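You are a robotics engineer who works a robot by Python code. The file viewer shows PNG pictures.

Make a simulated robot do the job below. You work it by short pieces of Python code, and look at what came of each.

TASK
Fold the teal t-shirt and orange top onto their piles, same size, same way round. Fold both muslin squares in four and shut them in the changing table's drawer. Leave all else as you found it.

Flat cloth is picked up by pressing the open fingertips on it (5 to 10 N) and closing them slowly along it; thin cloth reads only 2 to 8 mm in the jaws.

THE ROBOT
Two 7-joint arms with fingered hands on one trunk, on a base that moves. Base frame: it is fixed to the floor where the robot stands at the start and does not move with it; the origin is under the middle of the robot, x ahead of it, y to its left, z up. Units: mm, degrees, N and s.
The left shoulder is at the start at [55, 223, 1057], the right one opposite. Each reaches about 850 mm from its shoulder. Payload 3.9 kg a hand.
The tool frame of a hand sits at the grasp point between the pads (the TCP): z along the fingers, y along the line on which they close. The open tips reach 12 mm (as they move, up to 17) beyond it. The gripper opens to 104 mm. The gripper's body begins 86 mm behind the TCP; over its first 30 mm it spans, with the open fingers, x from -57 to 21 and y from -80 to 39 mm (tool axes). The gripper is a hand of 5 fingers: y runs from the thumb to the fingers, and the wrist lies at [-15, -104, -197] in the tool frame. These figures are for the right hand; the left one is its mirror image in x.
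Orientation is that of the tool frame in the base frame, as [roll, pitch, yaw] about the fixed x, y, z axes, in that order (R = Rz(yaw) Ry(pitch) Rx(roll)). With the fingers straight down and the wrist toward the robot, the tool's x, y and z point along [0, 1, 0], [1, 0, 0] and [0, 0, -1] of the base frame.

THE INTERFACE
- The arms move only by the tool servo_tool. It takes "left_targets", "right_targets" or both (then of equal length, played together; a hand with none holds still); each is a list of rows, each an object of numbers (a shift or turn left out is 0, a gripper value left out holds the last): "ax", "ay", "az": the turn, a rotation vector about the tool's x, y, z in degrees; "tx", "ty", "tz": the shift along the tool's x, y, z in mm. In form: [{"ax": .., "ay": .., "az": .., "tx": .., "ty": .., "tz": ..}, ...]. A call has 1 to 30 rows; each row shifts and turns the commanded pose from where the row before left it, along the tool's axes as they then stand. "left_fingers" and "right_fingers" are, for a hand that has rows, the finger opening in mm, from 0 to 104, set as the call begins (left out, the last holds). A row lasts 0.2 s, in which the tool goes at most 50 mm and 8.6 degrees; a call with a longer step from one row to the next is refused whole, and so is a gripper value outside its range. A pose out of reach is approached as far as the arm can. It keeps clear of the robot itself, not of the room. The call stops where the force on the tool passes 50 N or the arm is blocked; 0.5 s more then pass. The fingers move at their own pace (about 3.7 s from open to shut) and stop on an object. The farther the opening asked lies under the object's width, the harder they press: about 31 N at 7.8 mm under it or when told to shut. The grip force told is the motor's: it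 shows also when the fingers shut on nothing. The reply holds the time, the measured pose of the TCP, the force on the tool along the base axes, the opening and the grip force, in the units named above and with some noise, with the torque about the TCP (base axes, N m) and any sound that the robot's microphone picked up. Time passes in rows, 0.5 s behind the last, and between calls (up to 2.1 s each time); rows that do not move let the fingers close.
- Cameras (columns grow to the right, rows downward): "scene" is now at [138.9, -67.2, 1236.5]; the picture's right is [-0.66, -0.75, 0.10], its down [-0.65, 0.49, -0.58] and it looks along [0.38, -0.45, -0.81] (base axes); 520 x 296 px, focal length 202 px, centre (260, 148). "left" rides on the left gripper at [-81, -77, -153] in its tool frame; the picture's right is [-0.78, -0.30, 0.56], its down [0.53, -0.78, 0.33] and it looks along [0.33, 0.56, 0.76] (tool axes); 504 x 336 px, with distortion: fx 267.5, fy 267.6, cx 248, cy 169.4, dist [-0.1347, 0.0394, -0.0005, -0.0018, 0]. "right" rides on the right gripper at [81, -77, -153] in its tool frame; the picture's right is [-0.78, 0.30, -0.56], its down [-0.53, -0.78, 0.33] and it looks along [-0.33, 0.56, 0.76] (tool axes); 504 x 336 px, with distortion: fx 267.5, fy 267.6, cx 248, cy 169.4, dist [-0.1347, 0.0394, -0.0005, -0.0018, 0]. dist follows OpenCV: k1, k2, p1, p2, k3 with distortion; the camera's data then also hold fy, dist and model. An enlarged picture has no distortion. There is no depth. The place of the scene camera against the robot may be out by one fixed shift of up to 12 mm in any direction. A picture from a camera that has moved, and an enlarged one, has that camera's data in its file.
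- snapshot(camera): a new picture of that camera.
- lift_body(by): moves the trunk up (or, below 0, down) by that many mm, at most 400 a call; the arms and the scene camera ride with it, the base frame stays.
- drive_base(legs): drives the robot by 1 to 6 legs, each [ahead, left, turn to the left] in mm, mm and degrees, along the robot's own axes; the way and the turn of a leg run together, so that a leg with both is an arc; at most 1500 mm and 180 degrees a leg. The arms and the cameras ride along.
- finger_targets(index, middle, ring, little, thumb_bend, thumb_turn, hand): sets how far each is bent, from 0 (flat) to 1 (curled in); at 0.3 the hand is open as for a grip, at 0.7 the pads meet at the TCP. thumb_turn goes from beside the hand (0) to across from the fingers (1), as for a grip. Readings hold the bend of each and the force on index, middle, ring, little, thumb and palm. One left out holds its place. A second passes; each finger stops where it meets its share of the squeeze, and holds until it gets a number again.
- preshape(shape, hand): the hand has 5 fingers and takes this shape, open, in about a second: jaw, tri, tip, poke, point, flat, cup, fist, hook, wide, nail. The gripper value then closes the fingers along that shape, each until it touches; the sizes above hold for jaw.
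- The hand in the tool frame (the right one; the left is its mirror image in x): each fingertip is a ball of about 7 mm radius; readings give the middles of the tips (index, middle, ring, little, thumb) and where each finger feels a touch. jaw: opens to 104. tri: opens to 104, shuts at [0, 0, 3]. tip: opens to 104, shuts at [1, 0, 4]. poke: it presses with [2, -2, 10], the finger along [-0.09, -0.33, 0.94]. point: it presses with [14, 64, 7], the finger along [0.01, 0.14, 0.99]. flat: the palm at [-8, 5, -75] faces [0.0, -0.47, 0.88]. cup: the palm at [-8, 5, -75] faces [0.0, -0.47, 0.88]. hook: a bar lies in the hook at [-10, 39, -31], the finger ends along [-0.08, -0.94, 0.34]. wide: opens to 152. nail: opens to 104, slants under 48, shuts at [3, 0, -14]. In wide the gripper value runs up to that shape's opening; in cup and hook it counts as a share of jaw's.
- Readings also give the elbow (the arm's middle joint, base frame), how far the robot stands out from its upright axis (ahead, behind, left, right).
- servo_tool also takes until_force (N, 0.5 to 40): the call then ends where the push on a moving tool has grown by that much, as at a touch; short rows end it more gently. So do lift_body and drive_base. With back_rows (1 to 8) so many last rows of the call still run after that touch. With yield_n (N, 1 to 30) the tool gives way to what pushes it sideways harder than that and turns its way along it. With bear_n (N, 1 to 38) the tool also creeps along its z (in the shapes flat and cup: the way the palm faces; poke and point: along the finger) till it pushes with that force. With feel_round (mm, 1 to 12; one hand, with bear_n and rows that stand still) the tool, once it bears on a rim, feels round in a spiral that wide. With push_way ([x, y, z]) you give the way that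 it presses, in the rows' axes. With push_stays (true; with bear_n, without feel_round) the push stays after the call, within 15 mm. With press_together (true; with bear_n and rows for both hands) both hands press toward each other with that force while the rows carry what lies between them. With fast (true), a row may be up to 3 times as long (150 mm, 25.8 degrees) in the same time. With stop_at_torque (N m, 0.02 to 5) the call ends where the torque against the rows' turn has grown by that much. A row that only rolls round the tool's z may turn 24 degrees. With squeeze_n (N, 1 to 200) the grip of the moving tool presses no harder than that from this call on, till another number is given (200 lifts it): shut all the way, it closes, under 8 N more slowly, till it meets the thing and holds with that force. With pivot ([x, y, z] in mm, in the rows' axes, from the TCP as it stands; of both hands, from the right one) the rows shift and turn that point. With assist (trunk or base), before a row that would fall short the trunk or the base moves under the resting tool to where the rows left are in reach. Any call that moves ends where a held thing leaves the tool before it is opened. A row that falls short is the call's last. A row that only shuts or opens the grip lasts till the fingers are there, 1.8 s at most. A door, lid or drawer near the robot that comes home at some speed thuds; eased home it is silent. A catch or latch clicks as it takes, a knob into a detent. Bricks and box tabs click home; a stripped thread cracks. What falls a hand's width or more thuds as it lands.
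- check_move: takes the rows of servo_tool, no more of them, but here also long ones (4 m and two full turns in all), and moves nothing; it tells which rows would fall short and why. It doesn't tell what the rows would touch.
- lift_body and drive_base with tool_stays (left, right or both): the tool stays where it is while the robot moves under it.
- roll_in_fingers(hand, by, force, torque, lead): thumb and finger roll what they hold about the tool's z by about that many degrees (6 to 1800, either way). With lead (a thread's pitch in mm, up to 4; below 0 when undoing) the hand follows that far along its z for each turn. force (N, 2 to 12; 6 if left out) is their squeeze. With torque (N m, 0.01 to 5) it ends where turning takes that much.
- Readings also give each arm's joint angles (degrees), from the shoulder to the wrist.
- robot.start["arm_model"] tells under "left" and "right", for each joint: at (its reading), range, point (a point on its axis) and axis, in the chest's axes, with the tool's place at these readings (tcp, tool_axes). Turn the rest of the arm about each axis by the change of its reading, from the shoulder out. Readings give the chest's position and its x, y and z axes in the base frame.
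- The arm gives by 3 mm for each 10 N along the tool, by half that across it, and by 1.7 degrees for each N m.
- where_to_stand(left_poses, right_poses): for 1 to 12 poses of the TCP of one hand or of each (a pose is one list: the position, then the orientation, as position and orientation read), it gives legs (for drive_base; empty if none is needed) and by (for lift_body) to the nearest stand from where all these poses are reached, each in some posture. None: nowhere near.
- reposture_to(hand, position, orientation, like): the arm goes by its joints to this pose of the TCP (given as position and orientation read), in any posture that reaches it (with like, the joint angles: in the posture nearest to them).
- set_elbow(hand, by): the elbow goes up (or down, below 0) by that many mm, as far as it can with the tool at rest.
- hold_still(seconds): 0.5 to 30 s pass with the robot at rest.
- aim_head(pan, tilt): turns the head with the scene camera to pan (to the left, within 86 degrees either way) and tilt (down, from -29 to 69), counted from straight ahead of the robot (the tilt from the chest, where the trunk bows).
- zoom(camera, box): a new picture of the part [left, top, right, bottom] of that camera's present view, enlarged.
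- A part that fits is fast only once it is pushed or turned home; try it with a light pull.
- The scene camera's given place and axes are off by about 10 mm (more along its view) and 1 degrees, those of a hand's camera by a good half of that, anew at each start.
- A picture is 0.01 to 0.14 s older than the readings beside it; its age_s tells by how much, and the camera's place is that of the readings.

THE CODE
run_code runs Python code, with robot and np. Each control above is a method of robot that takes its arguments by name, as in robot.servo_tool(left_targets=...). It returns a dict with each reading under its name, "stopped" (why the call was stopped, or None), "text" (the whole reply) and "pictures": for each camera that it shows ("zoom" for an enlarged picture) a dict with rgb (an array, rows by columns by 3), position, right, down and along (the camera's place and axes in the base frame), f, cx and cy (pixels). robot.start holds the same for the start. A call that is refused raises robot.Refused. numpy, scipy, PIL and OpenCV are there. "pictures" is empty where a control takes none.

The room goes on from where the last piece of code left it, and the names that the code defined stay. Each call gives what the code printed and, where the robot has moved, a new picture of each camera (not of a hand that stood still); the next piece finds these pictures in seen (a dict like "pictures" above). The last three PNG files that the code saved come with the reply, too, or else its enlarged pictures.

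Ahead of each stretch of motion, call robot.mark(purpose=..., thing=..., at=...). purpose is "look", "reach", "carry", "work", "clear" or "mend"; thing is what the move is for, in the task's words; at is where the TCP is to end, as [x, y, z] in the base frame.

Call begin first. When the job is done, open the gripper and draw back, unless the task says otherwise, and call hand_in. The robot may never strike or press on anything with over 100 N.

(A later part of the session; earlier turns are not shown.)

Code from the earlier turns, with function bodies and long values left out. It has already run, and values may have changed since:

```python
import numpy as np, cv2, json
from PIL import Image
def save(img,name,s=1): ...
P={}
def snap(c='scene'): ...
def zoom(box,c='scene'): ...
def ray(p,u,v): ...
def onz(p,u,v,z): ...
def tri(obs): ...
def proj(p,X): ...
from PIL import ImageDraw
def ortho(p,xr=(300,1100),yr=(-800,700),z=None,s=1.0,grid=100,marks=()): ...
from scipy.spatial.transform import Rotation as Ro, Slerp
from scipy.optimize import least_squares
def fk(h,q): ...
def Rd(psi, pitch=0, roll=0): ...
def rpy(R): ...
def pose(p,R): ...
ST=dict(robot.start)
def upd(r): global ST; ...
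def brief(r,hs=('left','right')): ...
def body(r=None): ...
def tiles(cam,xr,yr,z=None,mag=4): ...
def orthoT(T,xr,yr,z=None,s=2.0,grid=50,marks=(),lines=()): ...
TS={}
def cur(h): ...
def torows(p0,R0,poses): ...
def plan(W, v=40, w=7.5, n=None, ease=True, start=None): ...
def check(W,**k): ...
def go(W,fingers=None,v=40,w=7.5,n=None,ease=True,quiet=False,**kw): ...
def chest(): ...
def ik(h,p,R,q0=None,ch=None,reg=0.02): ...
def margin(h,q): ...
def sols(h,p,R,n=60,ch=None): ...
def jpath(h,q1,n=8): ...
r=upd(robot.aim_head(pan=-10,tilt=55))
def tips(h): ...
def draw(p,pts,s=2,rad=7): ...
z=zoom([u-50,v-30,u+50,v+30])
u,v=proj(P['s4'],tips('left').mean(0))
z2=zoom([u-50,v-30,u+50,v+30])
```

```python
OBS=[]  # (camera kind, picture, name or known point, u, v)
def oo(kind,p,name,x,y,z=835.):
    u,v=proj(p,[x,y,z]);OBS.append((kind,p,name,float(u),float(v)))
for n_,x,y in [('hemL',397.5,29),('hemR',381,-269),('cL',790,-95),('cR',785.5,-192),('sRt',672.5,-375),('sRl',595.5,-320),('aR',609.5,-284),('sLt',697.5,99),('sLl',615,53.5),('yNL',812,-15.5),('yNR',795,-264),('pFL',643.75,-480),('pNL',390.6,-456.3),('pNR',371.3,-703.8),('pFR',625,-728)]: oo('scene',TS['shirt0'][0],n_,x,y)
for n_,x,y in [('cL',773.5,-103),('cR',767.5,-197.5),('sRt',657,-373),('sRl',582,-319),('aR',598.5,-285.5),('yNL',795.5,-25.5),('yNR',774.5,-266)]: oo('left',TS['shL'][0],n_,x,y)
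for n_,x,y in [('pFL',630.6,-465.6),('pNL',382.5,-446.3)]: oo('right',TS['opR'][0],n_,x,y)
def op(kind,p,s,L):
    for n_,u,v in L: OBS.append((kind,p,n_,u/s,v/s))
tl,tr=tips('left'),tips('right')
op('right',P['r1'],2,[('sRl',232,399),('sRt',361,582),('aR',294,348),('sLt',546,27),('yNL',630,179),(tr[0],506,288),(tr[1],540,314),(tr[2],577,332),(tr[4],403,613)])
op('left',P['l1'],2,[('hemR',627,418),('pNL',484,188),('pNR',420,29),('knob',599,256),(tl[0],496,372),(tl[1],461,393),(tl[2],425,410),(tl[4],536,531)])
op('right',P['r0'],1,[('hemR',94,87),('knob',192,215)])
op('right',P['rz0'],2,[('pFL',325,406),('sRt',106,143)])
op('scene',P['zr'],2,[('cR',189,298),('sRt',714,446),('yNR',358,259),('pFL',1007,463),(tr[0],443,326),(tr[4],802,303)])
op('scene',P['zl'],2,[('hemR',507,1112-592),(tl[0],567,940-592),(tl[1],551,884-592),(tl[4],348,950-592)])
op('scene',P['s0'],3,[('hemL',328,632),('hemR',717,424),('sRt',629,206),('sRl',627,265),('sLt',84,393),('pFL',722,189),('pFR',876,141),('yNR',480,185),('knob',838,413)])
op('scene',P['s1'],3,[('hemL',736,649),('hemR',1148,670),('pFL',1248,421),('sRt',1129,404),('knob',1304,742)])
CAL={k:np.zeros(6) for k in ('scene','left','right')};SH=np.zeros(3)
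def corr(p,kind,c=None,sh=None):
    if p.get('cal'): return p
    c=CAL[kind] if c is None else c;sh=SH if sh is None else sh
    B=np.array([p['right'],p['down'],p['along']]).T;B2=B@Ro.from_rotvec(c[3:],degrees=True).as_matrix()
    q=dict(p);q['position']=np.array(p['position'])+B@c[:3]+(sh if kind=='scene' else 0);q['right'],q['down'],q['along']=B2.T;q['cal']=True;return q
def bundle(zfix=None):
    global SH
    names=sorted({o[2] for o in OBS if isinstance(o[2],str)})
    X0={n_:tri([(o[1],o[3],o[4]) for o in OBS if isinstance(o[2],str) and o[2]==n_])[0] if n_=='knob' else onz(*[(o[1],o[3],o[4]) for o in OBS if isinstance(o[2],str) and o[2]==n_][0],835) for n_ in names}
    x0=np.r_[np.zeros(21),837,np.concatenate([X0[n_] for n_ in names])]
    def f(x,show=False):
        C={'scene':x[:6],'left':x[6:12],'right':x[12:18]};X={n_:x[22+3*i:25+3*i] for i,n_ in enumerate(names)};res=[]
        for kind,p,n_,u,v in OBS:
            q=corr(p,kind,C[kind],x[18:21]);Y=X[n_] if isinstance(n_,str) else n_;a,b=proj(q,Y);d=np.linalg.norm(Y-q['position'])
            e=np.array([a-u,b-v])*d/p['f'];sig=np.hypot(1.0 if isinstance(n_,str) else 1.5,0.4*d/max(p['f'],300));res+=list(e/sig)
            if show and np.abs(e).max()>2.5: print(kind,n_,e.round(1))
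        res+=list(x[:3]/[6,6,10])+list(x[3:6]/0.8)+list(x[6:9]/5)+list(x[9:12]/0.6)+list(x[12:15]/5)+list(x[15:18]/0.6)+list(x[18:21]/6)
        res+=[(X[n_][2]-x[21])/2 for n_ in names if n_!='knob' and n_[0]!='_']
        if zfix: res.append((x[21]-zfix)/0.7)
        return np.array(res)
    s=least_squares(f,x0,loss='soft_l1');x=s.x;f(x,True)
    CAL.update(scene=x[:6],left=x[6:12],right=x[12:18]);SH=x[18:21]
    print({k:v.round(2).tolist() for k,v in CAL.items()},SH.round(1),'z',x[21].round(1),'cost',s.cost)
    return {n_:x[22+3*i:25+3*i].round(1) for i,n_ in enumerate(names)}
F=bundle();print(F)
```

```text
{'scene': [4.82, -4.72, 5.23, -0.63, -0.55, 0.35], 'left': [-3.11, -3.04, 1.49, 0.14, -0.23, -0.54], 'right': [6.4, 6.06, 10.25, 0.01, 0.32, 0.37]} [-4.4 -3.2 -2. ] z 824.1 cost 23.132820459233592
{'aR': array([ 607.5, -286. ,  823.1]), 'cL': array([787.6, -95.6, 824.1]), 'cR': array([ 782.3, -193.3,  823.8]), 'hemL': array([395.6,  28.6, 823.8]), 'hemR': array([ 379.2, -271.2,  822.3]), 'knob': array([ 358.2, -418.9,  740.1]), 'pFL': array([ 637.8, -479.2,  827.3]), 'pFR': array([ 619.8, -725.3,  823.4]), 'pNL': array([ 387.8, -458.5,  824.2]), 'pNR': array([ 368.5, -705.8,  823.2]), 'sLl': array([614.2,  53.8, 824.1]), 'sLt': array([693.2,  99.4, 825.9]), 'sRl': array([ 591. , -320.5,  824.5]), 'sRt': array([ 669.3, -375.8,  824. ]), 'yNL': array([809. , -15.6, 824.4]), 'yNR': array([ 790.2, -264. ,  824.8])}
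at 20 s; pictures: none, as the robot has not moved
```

```python
ZT=824.
def snap(c='scene'):
    r=robot.snapshot(camera=c); return corr(r['pictures'][c],c)
def zoom(box,c='scene'):
    r=robot.zoom(camera=c,box=[float(b) for b in box]); return corr(r['pictures']['zoom'],c)
def zat(X,c='scene',mag=4):
    p=snap(c);H,W=p['rgb'].shape[:2];u,v=proj(p,X);w,h=W/mag,H/mag
    a=np.clip(u-w/2,0,W-w);b=np.clip(v-h/2,0,H-h);return zoom([a,b,a+w,b+h],c)
class Fr:
    def __init__(s,o,ang): s.o=np.array(o,float);s.ang=ang;c,n=np.cos(np.radians(ang)),np.sin(np.radians(ang));s.u=np.array([c,n]);s.v=np.array([-n,c])
    def __call__(s,a,b,z): return np.r_[s.o+a*s.u+b*s.v,z]
    def inv(s,p): d=np.array(p[:2])-s.o;return np.array([d@s.u,d@s.v]).round(1)
SF=Fr([387.4,-121.3],-3.3)
robot.mark(purpose="reach",thing="teal t-shirt, right edge",at=SF(283,-200,836).tolist())
RL,RR=Rd(-93.3),Rd(86.7)
r=go({'left':[(SF(24,-133.5,848),RL)],'right':[(SF(283,-200,848),RR)]},fingers={'left':24,'right':30},n=12)
def press(hs,n=6,f=6,**k):
    r=upd(robot.servo_tool(**{h+'_targets':[{}]*n for h in hs},bear_n=f,**k));brief(r,hs)
    for h in hs: print('  ',h,r[h+'_finger forces'],r[h+'_fingertips'])
    return r
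r=press(['left','right'],n=7)
```

```text
t=23.2 stop=None
 l p=[402.5, -255.9, 849.4] o=[-179.9, -0.1, -3.3] F=[-0.2, 0.0, 0.0] open=21.9 gf=0.1 q=[59, 10, -88, 102, 60, -56, -4] el=[406.0, 151.0, 1044.0]
 r p=[658.6, -336.9, 847.7] o=[-180.0, -0.2, 176.8] F=[0.0, 0.0, -0.1] open=30.9 gf=0.0 q=[53, 30, -41, 57, 85, -83, -77] el=[367.0, -487.0, 1050.0]
 left joints allow a turn about the tool's z of: [110.0, -100.0]
 right joints allow a turn about the tool's z of: [170.0, -40.0]
t=25.1 stop=None
 l p=[401.9, -256.5, 833.5] o=[-179.9, -0.2, -3.3] F=[0.2, 0.3, 4.5] open=22.2 gf=0.0 q=[57, 10, -89, 100, 59, -54, -5] el=[401.0, 150.0, 1036.0]
 r p=[658.0, -336.3, 832.9] o=[-180.0, -0.1, 176.8] F=[-0.3, -0.5, 4.9] open=31.2 gf=0.0 q=[52, 29, -41, 55, 84, -82, -79] el=[367.0, -483.0, 1046.0]
 left_mean force: [-0.04, -0.06, 0.9]
 right_mean force: [0.13, -0.16, 1.2]
 left joints allow a turn about the tool's z of: [110.0, -100.0]
 right joints allow a turn about the tool's z of: [220.0, -30.0]
   left [0.0, 0.0, 0.1, 0.0, 0.0, 0.1] [[-5.9, 18.5, 4.0], [10.8, 19.4, 4.1], [26.6, 19.1, -0.3], [41.9, 21.5, -12.1], [1.2, -20.0, 2.8]]
   right [0.0, 0.1, 0.1, 0.0, 0.1, 0.2] [[6.9, 20.7, 3.7], [-10.8, 21.7, 3.8], [-26.8, 23.5, 0.8], [-42.7, 24.8, -12.3], [0.2, -23.9, 2.7]]
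at 25 s; pictures: scene, right, left
```

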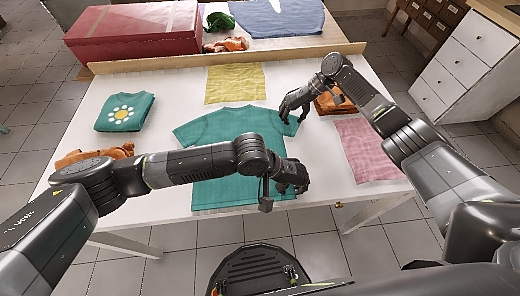

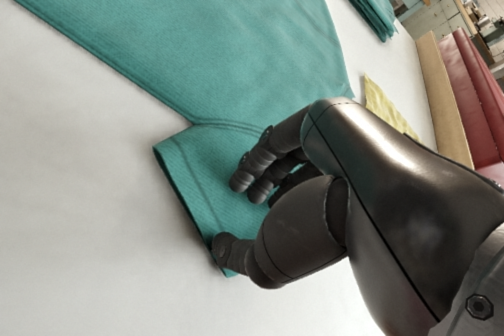

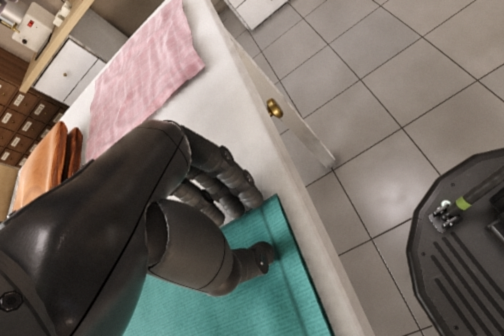

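```python
robot.mark(purpose="work",thing="teal t-shirt, pinch right edge",at=SF(283,-185,834).tolist())
def pinch(shift,f=7,extra=4,**k):
    n=max(int(np.ceil(ST[h+'_opening']/5.6)) for h in shift);a={}
    for h in shift:
        m=int(np.ceil(ST[h+'_opening']/5.6))
        a[h+'_targets']=[{'ty':shift[h]/m}]*m+[{}]*(n-m+extra);a[h+'_fingers']=0
    r=upd(robot.servo_tool(**a,bear_n=f,**k));brief(r,list(shift))
    for h in shift: print('  ',h,r[h+'_finger forces'],r[h+'_fingertips'])
    return r
def handviews(hs=('left','right'),name='a.png',mag=2.5):
    ims=[]
    for h in hs:
        p,R=cur(h);ims.append(zat(p+R[:,2]*8,h,mag)['rgb'])
    save(np.hstack(ims),name,1.5)
r=pinch({'left':-11,'right':15})
handviews()
```

```text
t=27.5 stop=None
 l p=[402.4, -245.4, 833.1] o=[180.0, 0.2, -3.4] F=[0.9, 0.3, 6.5] open=0.0 gf=30.9 q=[57, 12, -88, 102, 60, -54, -6] el=[400.0, 161.0, 1037.0]
 r p=[659.9, -321.2, 833.4] o=[180.0, 0.1, 176.7] F=[0.7, -1.5, 7.1] open=0.0 gf=31.0 q=[52, 28, -42, 55, 84, -81, -77] el=[370.0, -476.0, 1044.0]
 left_mean force: [-0.44, 0.42, 6.49]
 right_mean force: [-0.04, -1.39, 6.42]
 left joints allow a turn about the tool's z of: [120.0, -100.0]
 right joints allow a turn about the tool's z of: [220.0, -30.0]
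   left [0.1, 0.1, 0.0, 0.0, 0.0, 0.0] [[-7.2, 4.0, 5.5], [8.6, 4.0, 4.3], [27.0, -0.2, 0.8], [43.3, 0.7, -12.5], [0.0, -6.3, 3.1]]
   right [0.0, 0.1, 0.1, 0.0, 0.0, 0.0] [[7.0, 2.9, 3.6], [-9.0, 2.2, 4.5], [-27.2, 0.3, 1.0], [-42.8, 1.5, -11.9], [-1.0, -6.5, 4.2]]
at 28 s; pictures: scene, right, left, a.png
```

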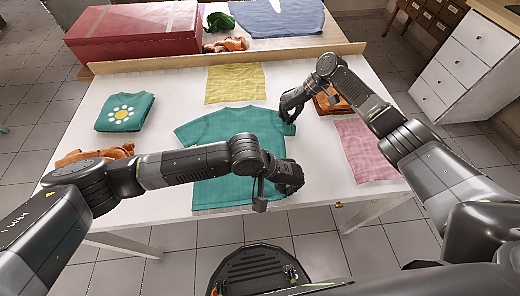

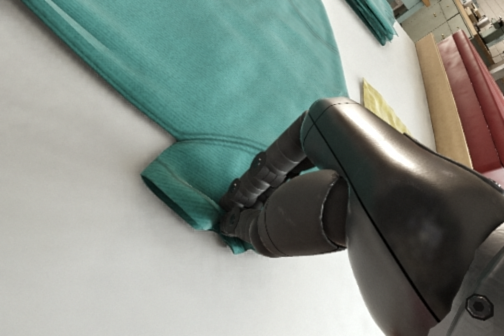

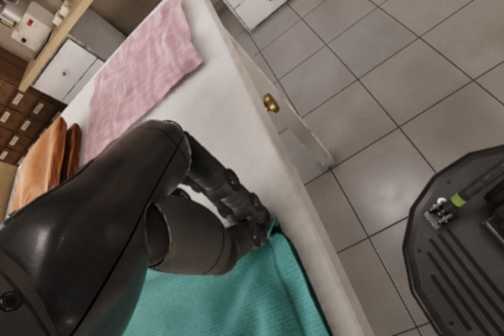

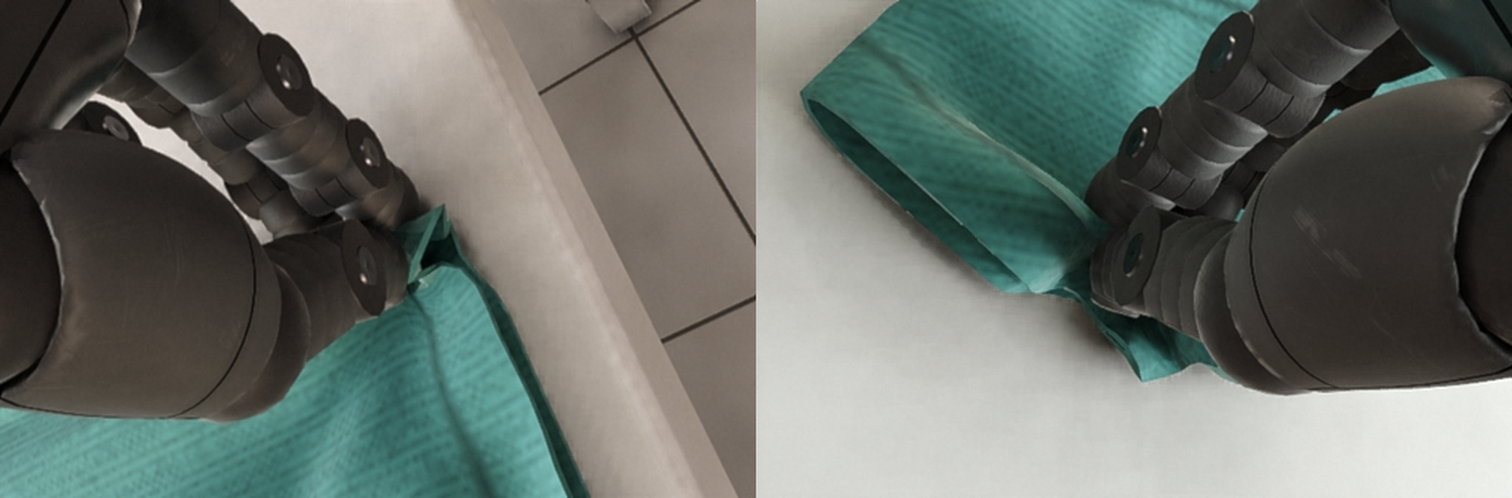

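```python
def arcpt(F_,a,bf,d,th,z0=833,k=0.9,zend=10):
    t=np.radians(th);return F_(a,bf+d*np.cos(t),z0+abs(d)*k*np.sin(t)+zend*th/180)
robot.mark(purpose="work",thing="teal t-shirt, fold right side in",at=SF(283,12,845).tolist())
ths=[25,55,85]
W={'left':[(arcpt(SF,23,-76,-46,t),Rd(-93.3,35*t/180)) for t in ths],'right':[(arcpt(SF,283,-84,-100,t),Rd(86.7,-35*t/180)) for t in ths]}
r=go(W,v=22)
handviews(mag=1.5)
save(zat(SF(200,-80,850),mag=2.5)['rgb'],'b.png',2)
```

```text
t=29.7 stop=None
 l p=[406.0, -201.2, 875.5] o=[163.6, 0.1, -3.3] F=[-0.3, -0.3, -0.3] open=0.0 gf=31.4 q=[54, 28, -83, 113, 70, -40, -19] el=[367.0, 250.0, 1038.0]
 r p=[664.3, -230.1, 923.7] o=[-163.4, -0.5, 176.7] F=[-0.3, -0.5, 0.3] open=0.0 gf=31.0 q=[65, 18, -51, 64, 70, -91, -52] el=[418.0, -421.9, 1088.0]
 left joints allow a turn about the tool's z of: [190.0, -120.0]
 right joints allow a turn about the tool's z of: [130.0, -40.0]
at 30 s; pictures: scene, right, left, a.png, b.png
```

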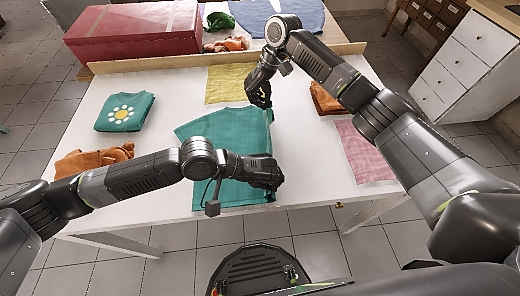

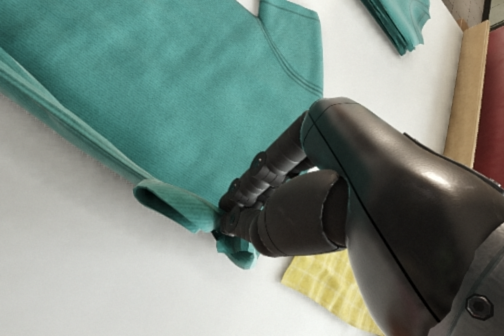

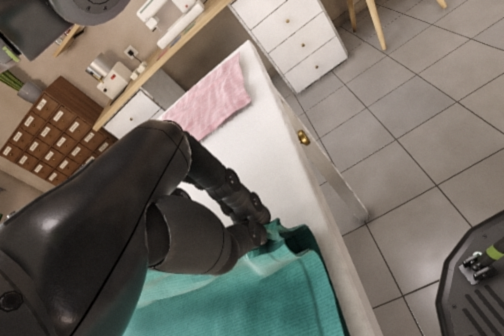

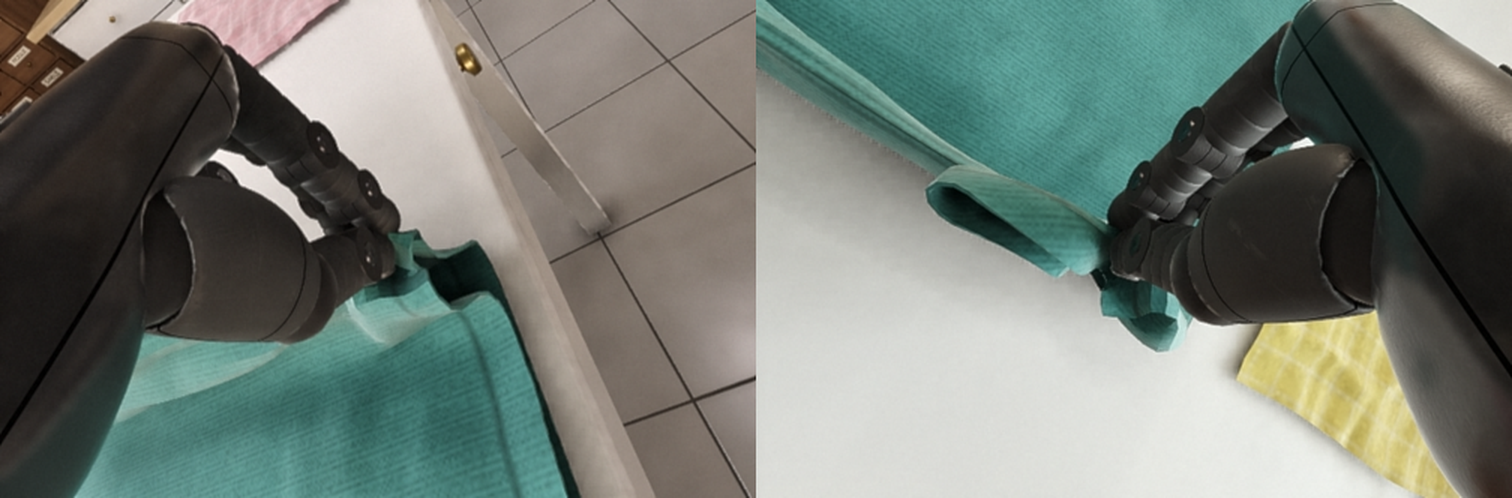

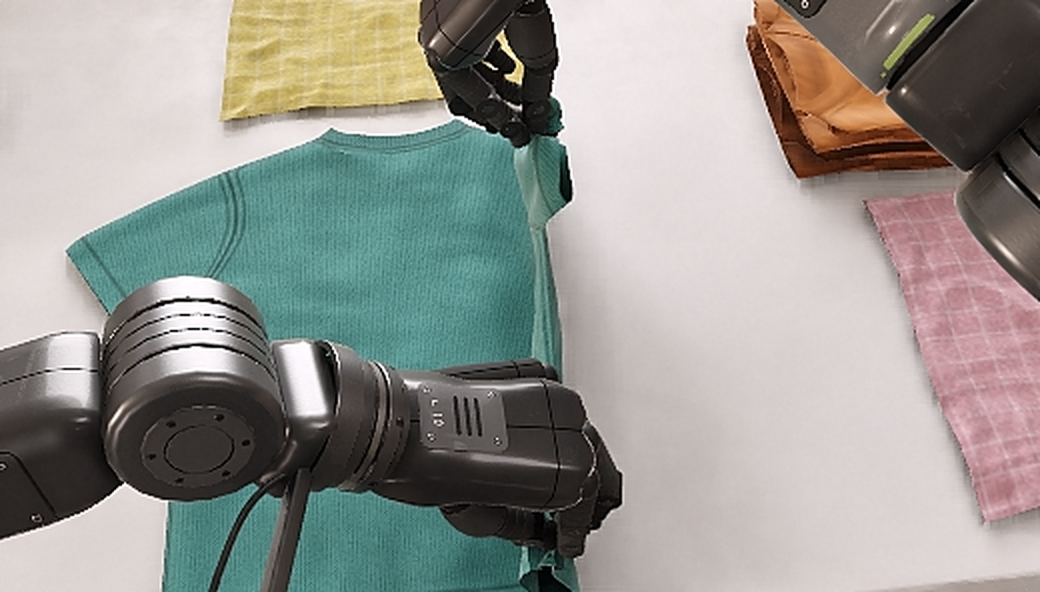

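```python
ths=[115,145,180]
W={'left':[(arcpt(SF,23,-76,-46,t,zend=12),Rd(-93.3,30*t/180)) for t in ths],'right':[(arcpt(SF,283,-84,-100,t,zend=14),Rd(86.7,-30*t/180)) for t in ths]}
r=go(W,v=22)
def sl(F_,b,a0=0,a1=400): return [F_(a0,b,0),F_(a1,b,0)]
def view(xr=(350,820),yr=(-400,150),name='a.png',cam='scene',z=None,s=2,mag=3,**k):
    T=tiles(cam,xr,yr,z,mag);TS['last_'+cam]=T;im=orthoT(T,xr,yr,z,s,**k)
    if name: save(im,name)
    return im
view(lines=[sl(SF,-83),sl(SF,83)])
handviews(name='b.png',mag=1.5)
```

```text
t=35.1 stop=None
 l p=[408.7, -152.4, 845.2] o=[149.9, 0.0, -3.5] F=[-0.4, 0.0, 0.1] open=0.0 gf=31.2 q=[40, 39, -76, 108, 103, -30, -62] el=[303.0, 304.0, 1014.0]
 r p=[670.8, -121.0, 846.6] o=[-150.3, 0.4, 176.7] F=[0.0, 0.1, 0.2] open=0.0 gf=31.1 q=[70, -5, -72, 35, 67, -79, -49] el=[436.0, -287.0, 1109.0]
 left joints allow a turn about the tool's z of: [260.0, -10.0]
 right joints allow a turn about the tool's z of: [120.0, 0.0]
at 36 s; pictures: scene, right, left, a.png, b.png
```

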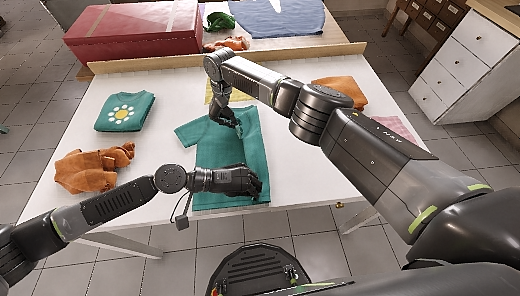

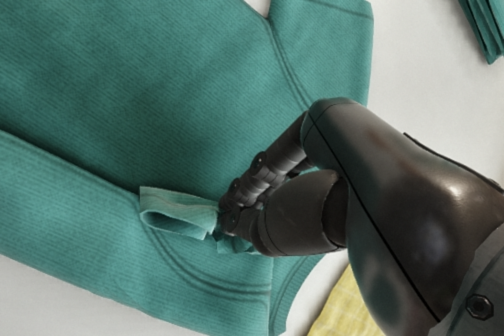

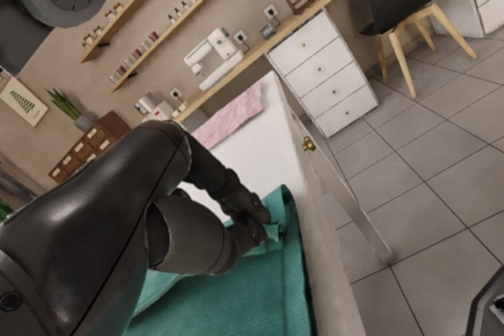

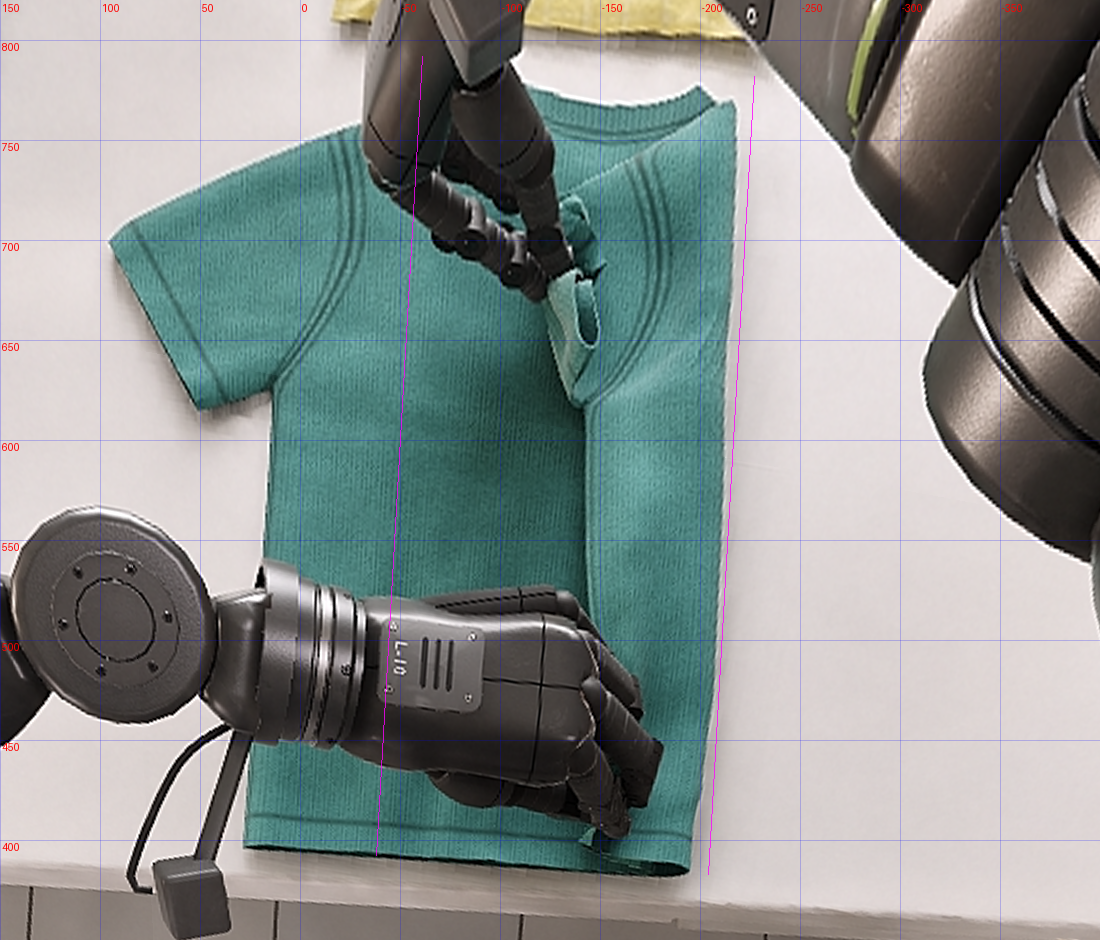

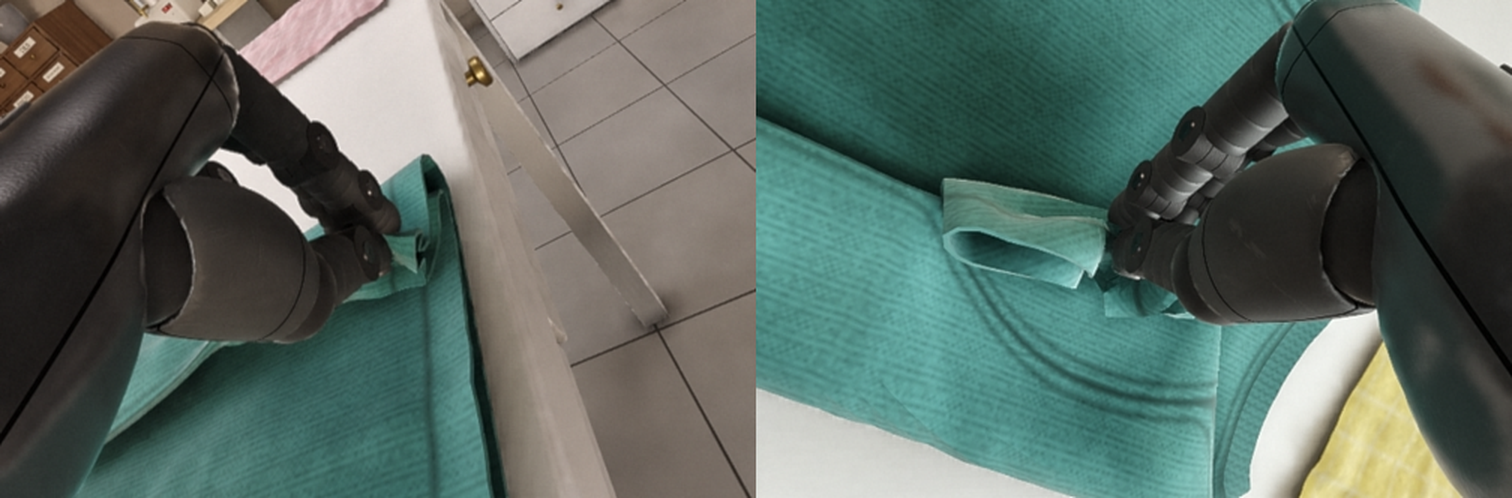

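```python
robot.mark(purpose="clear",thing="teal t-shirt, right flap",at=SF(283,40,900).tolist())
def still(hs,n,fingers=None,**k):
    a={h+'_targets':[{}]*n for h in hs}
    for h in (fingers or {}): a[h+'_fingers']=fingers[h]
    return upd(robot.servo_tool(**a,**k))
W={'left':[(SF(23,-26,847),Rd(-93.3,29)),(SF(23,-5,856),Rd(-93.3,25)),(SF(30,40,905),Rd(-93.3,15)),(SF(90,170,935),Rd(-90,0))],
   'right':[(SF(283,20,848),Rd(86.7,-28)),(SF(283,55,853),Rd(86.7,-18)),(SF(270,65,905),Rd(86.7,-5)),(SF(150,-30,935),Rd(86.7,0))]}
check(W)
r=still(['left','right'],2,{'left':24,'right':30})
r=go(W,v=25)
view(lines=[sl(SF,-83),sl(SF,83)]);
```

```text
9 rows: every row is in reach
left fingertips at the last pose, as now bent (base frame): [[480.0, 39.0, 931.0], [494.0, 38.0, 931.0], [514.0, 42.0, 934.0], [530.0, 41.0, 947.0], [487.0, 47.0, 932.0]]
right fingertips at the last pose, as now bent (base frame): [[529.0, -157.0, 931.0], [544.0, -157.0, 931.0], [563.0, -162.0, 934.0], [579.0, -161.0, 947.0], [535.0, -166.0, 931.0]]
t=40.7 stop=None
 l p=[487.7, 42.4, 934.5] o=[180.0, -0.1, 0.0] F=[-0.5, -0.1, 0.0] open=24.8 gf=0.0 q=[68, 58, -77, 113, 101, -59, -43] el=[307.0, 379.0, 1146.0]
 r p=[535.9, -160.7, 935.5] o=[-179.7, -0.1, 176.7] F=[0.1, -0.2, 0.1] open=31.2 gf=0.1 q=[61, 36, -66, 102, 86, -68, -30] el=[374.0, -512.0, 1088.0]
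 left joints allow a turn about the tool's z of: [160.0, -170.0]
 right joints allow a turn about the tool's z of: [180.0, -150.0]
at 41 s; pictures: scene, right, left, a.png
```

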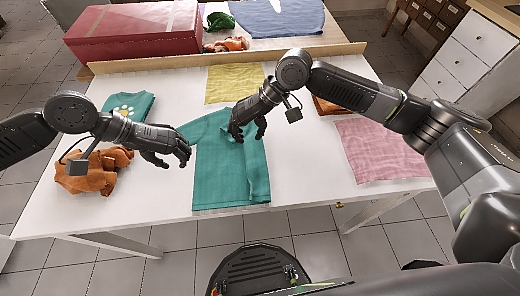

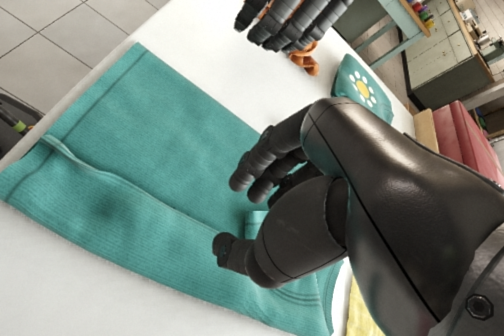

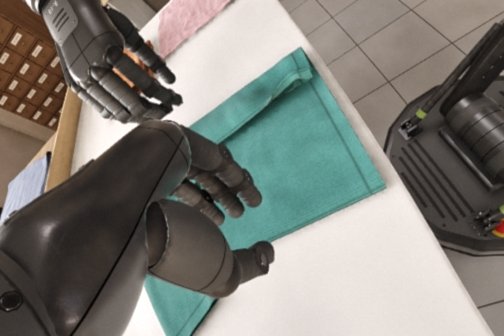

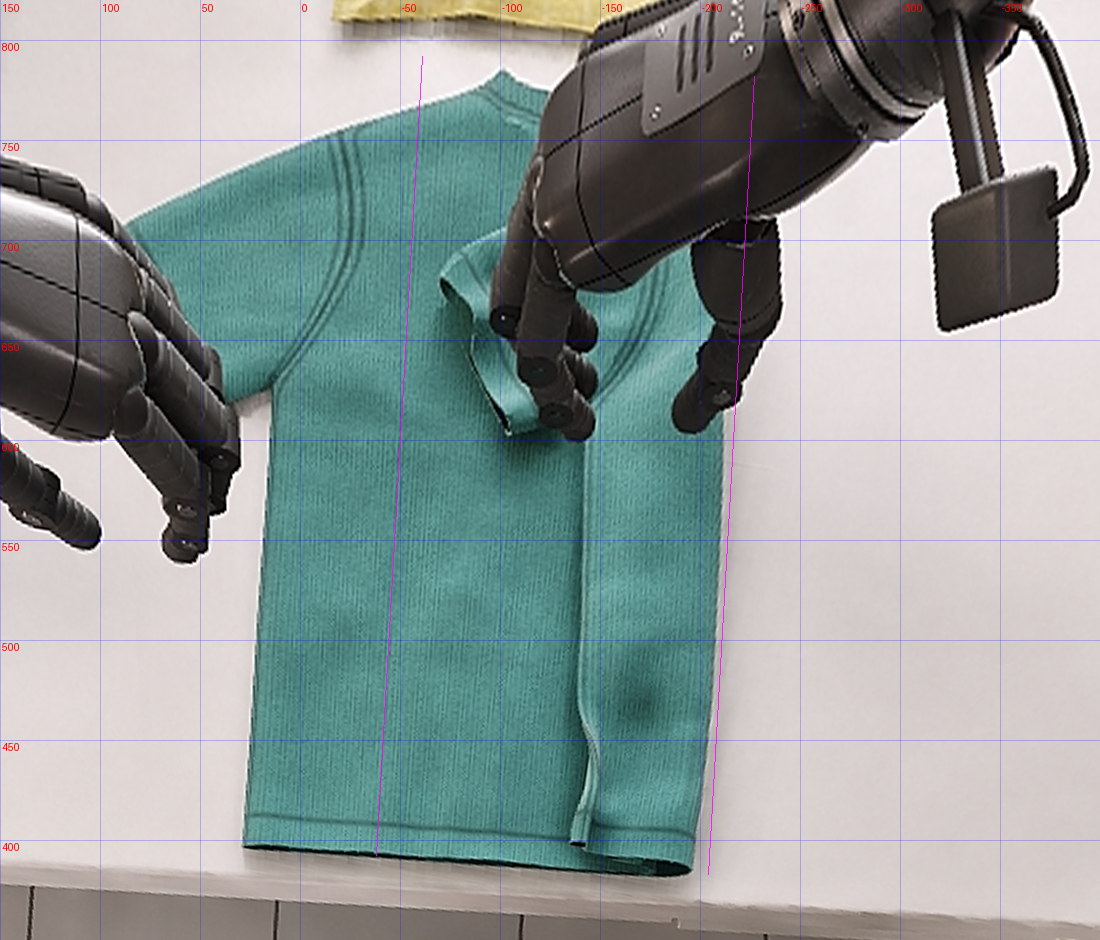

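```python
robot.mark(purpose="reach",thing="teal t-shirt, left edge",at=SF(283,198,834).tolist())
W={'left':[(SF(220,198,905),RL),(SF(283,198,860),RL),(SF(283,198,840),RL)],'right':[(SF(50,50,905),RR),(SF(24,133.5,860),RR),(SF(24,133.5,840),RR)]}
check(W)
r=go(W,fingers={'left':30,'right':23},v=35)
if not r['stopped']: r=press(['left','right'],n=4)
handviews()
```

```text
8 rows: every row is in reach
left fingertips at the last pose, as now bent (base frame): [[674.0, 41.0, 836.0], [691.0, 40.0, 836.0], [707.0, 38.0, 839.0], [723.0, 35.0, 852.0], [682.0, 80.0, 837.0]]
right fingertips at the last pose, as now bent (base frame): [[414.0, 33.0, 836.0], [431.0, 32.0, 836.0], [447.0, 31.0, 839.0], [462.0, 32.0, 852.0], [417.0, -13.0, 837.0]]
t=42.9 stop=None
 l p=[681.3, 59.8, 839.7] o=[-180.0, 0.0, -3.4] F=[-0.3, 0.0, -0.1] open=30.6 gf=0.0 q=[68, 25, -74, 43, 109, -73, -86] el=[413.0, 232.0, 1103.0]
 r p=[418.6, 10.3, 840.1] o=[-180.0, -0.1, 176.8] F=[0.2, -0.2, 0.1] open=22.6 gf=0.1 q=[51, 14, -81, 104, 54, -60, -3] el=[380.0, -394.0, 1013.0]
 left joints allow a turn about the tool's z of: [20.0, -210.0]
 right joints allow a turn about the tool's z of: [100.0, -140.0]
t=44.0 stop=None
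 l p=[680.8, 59.8, 833.6] o=[-179.9, -0.2, -3.3] F=[-0.2, 0.8, 5.1] open=30.9 gf=0.0 q=[68, 24, -74, 42, 109, -72, -86] el=[413.0, 229.0, 1100.0]
 r p=[418.4, 10.4, 832.8] o=[179.9, 0.0, 176.7] F=[0.4, -0.6, 4.6] open=22.8 gf=0.0 q=[51, 14, -81, 103, 54, -59, -4] el=[378.0, -394.0, 1010.0]
 left_mean force: [-0.21, 0.11, 1.25]
 right_mean force: [0.11, -0.28, 0.78]
 left joints allow a turn about the tool's z of: [10.0, -200.0]
 right joints allow a turn about the tool's z of: [100.0, -130.0]
   left [0.0, 0.0, 0.0, 0.0, 0.0, 0.1] [[-5.4, 21.7, 3.6], [10.4, 23.0, 3.7], [27.5, 22.4, 1.0], [42.8, 24.9, -12.2], [0.9, -23.3, 2.4]]
   right [0.0, 0.0, 0.0, 0.1, 0.0, 0.0] [[6.2, 19.0, 4.0], [-10.9, 18.8, 3.8], [-26.9, 20.6, 0.7], [-43.1, 22.1, -12.0], [-0.2, -19.3, 2.7]]
at 44 s; pictures: scene, right, left, a.png
```

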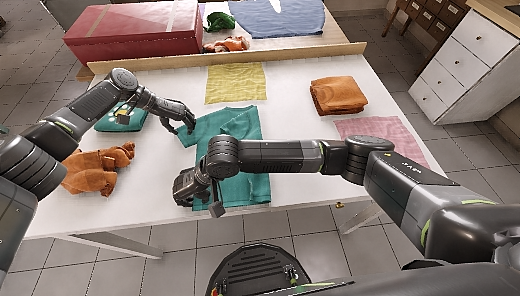

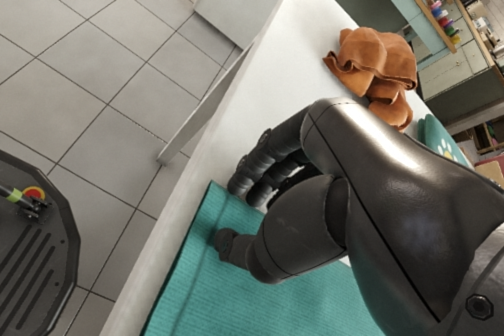

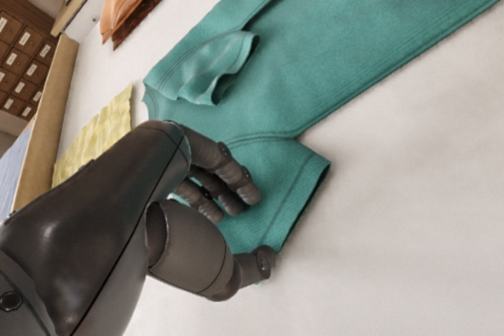

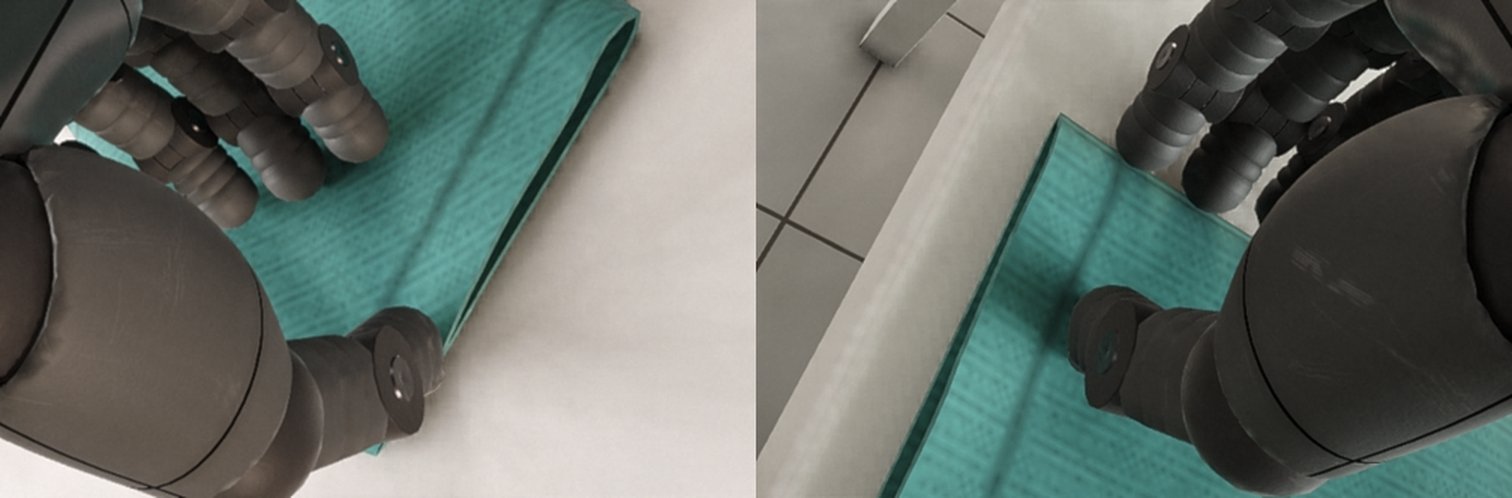

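```python
robot.mark(purpose="work",thing="teal t-shirt, fold left side in",at=SF(283,-2,848).tolist())
r=pinch({'left':15,'right':-11},extra=3)
handviews(name='b.png')
ths=[25,55,85,115,145,180]
W={'right':[(arcpt(SF,23,81,41,t,zend=12),Rd(86.7,30*t/180)) for t in ths],'left':[(arcpt(SF,283,91,92,t,zend=17),Rd(-93.3,-22*t/180)) for t in ths]}
c=check(W)
if 'every row' in c['text']:
    r=go(W,v=22)
    view(lines=[sl(SF,-83),sl(SF,83)]);handviews(name='c.png',mag=1.5)
```

```text
t=46.4 stop=None
 l p=[680.7, 44.8, 834.1] o=[-179.9, -0.2, -3.4] F=[-2.0, 0.5, 6.2] open=0.0 gf=31.2 q=[67, 23, -74, 43, 108, -72, -85] el=[415.0, 223.0, 1099.0]
 r p=[417.5, -0.3, 832.9] o=[179.8, 0.0, 176.8] F=[0.3, -0.5, 6.7] open=0.0 gf=31.6 q=[50, 16, -81, 105, 54, -59, -4] el=[375.0, -405.0, 1011.0]
 left_mean force: [-0.71, 0.93, 7.66]
 right_mean force: [0.19, -0.12, 6.79]
 left joints allow a turn about the tool's z of: [10.0, -200.0]
 right joints allow a turn about the tool's z of: [100.0, -150.0]
   left [0.0, 0.1, 0.1, 0.1, 0.0, 0.1] [[-6.1, 3.9, 4.7], [11.2, 2.9, 4.9], [27.8, 0.4, 1.1], [43.4, 1.4, -12.2], [1.6, -5.9, 3.9]]
   right [0.1, 0.0, 0.0, 0.0, 0.0, 0.1] [[6.3, 1.3, 3.8], [-9.2, 2.6, 5.1], [-27.4, -0.3, -0.9], [-41.9, 0.5, -11.9], [-0.9, -6.5, 3.4]]
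9 rows: every row is in reach
left fingertips at the last pose, as now bent (base frame): [[663.0, -140.0, 841.0], [681.0, -140.0, 842.0], [697.0, -140.0, 846.0], [712.0, -146.0, 857.0], [672.0, -132.0, 846.0]]
right fingertips at the last pose, as now bent (base frame): [[407.0, -79.0, 839.0], [422.0, -79.0, 839.0], [440.0, -85.0, 841.0], [455.0, -91.0, 852.0], [414.0, -88.0, 835.0]]
t=50.6 stop=None
 r p=[413.3, -83.0, 841.9] o=[150.2, 0.1, 176.9] F=[0.3, -0.1, 0.6] open=0.0 gf=30.9 q=[36, 42, -74, 111, 93, -26, -53] el=[283.0, -539.0, 1010.0]
 l p=[670.0, -138.7, 846.8] o=[-158.0, 0.0, -3.1] F=[-0.5, 0.5, 1.1] open=0.0 gf=31.3 q=[75, -6, -86, 31, 90, -71, -58] el=[441.0, 55.0, 1130.0]
 left joints allow a turn about the tool's z of: [0.0, -130.0]
 right joints allow a turn about the tool's z of: [0.0, -260.0]
at 51 s; pictures: scene, right, left, b.png, a.png, c.png
```

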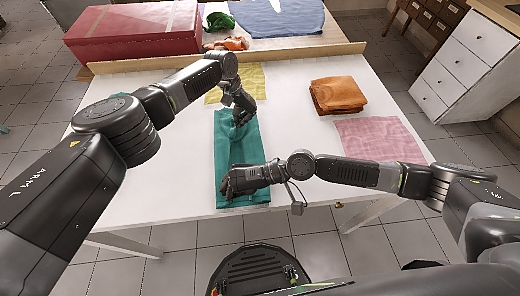

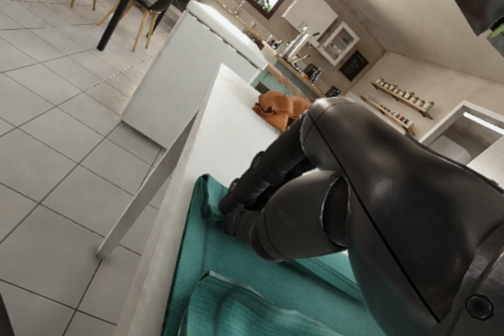

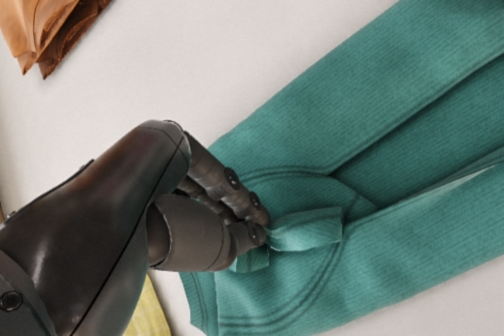

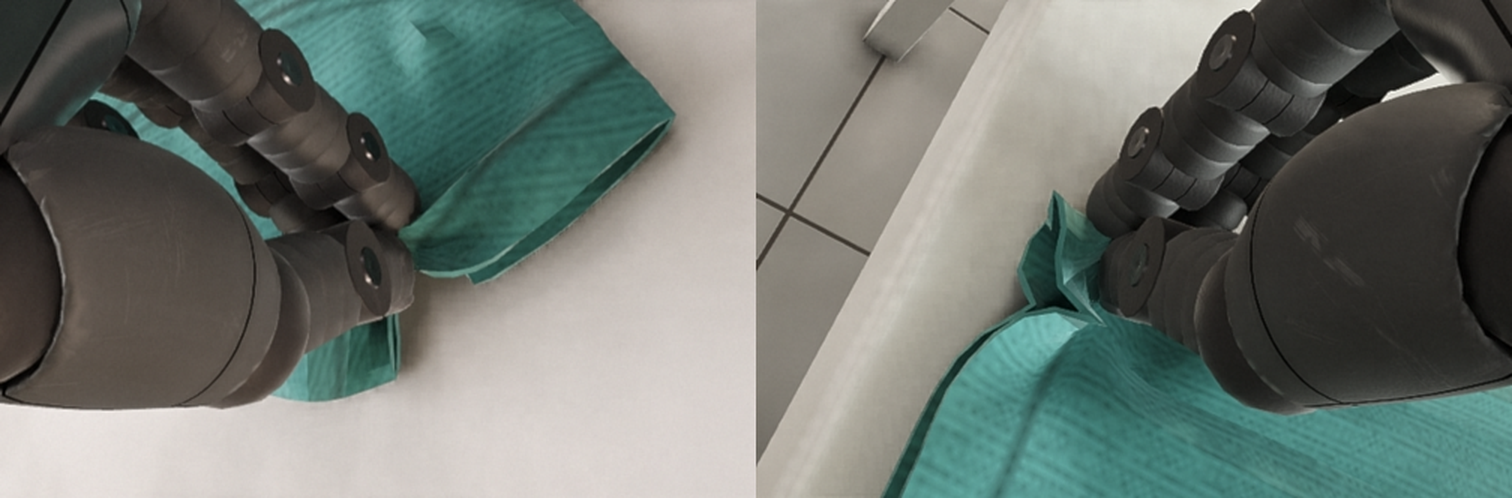

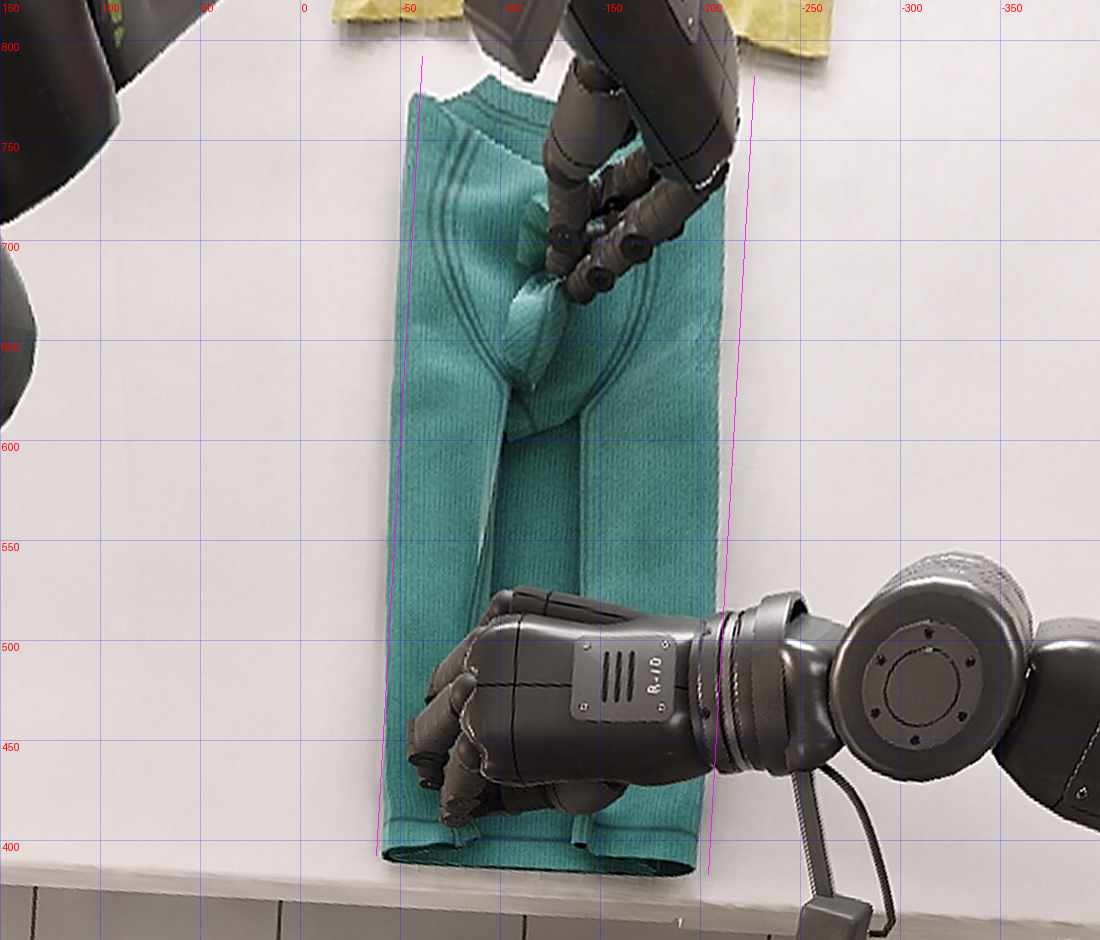

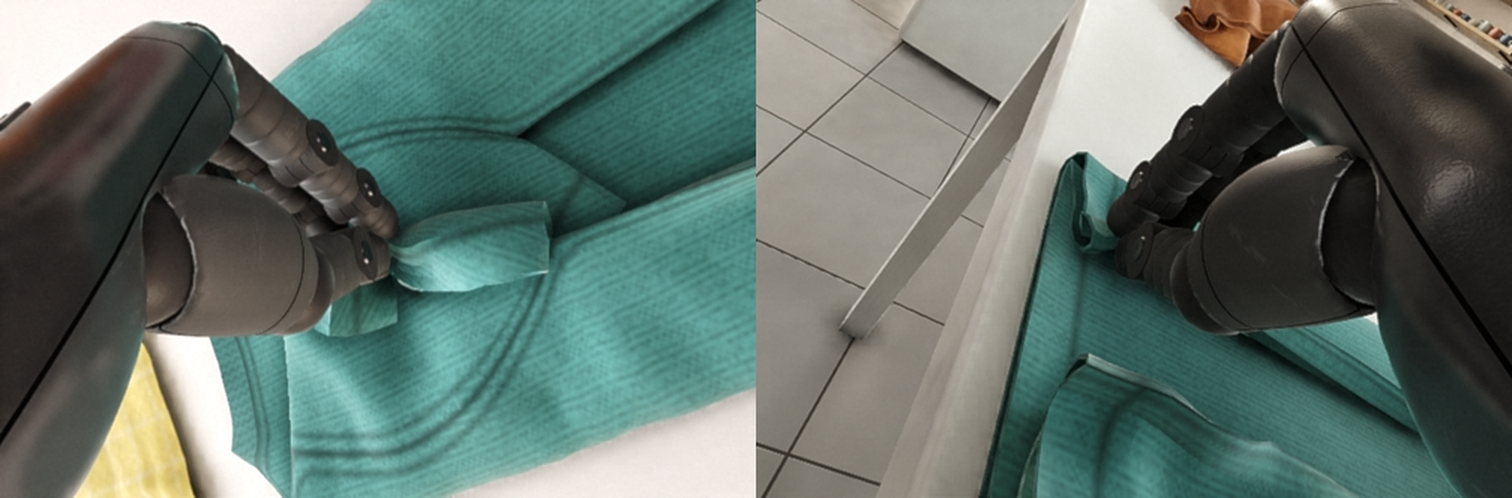

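```python
robot.mark(purpose="clear",thing="teal t-shirt, left flap",at=SF(320,90,910).tolist())
RL2,RR2=Rd(-41.3),Rd(34.7)
W={'right':[(SF(23,33,847),Rd(86.7,29)),(SF(23,15,853),Rd(86.7,25)),(SF(35,-15,890),Rd(84,18)),(SF(130,-90,925),Rd(65,5)),(SF(300,-95,915),Rd(42,0))],
   'left':[(SF(283,-8,848),Rd(-93.3,-19)),(SF(283,-45,851),Rd(-93.3,-8)),(SF(285,-50,890),Rd(-88,0)),(SF(300,40,920),Rd(-65,0)),(SF(320,90,910),Rd(-48,0))]}
c=check(W)
if 'every row' in c['text']:
    r=still(['left','right'],2,{'left':30,'right':30})
    r=go(W,v=28)
    view(lines=[sl(SF,-83),sl(SF,83)]);
    save(np.hstack([view((600,820),(-260,0),None,c_,z=830,s=2.5,mag=2,lines=[sl(SF,-83),sl(SF,83)]) for c_ in ('left','right')]),'b.png')
```

```text
13 rows: every row is in reach
left fingertips at the last pose, as now bent (base frame): [[710.0, -56.0, 906.0], [723.0, -44.0, 905.0], [733.0, -31.0, 909.0], [745.0, -22.0, 922.0], [710.0, -44.0, 907.0]]
right fingertips at the last pose, as now bent (base frame): [[679.0, -228.0, 910.0], [690.0, -238.0, 909.0], [699.0, -254.0, 914.0], [710.0, -265.0, 926.0], [676.0, -240.0, 911.0]]
t=53.3 stop=stopped in row 4 (left hand): the held thing left the tool; the commanded pose is now the measured one
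 r p=[412.3, -114.3, 857.6] o=[156.6, 0.0, 175.9] F=[0.0, -0.2, 0.0] open=29.2 gf=0.0 q=[42, 47, -76, 118, 83, -29, -38] el=[288.0, -561.0, 1040.0]
 l p=[667.8, -183.7, 857.5] o=[-173.3, 0.3, -2.5] F=[-0.2, 0.3, 0.1] open=29.9 gf=0.1 q=[73, -5, -81, 33, 99, -65, -63] el=[440.0, 66.0, 1121.0]
 left joints allow a turn about the tool's z of: [0.0, -130.0]
 right joints allow a turn about the tool's z of: [120.0, -260.0]
 stopped in row 4 (left hand): the held thing left the tool; the commanded pose is now the measured one
at 53 s; pictures: scene, right, left, a.png, b.png
```

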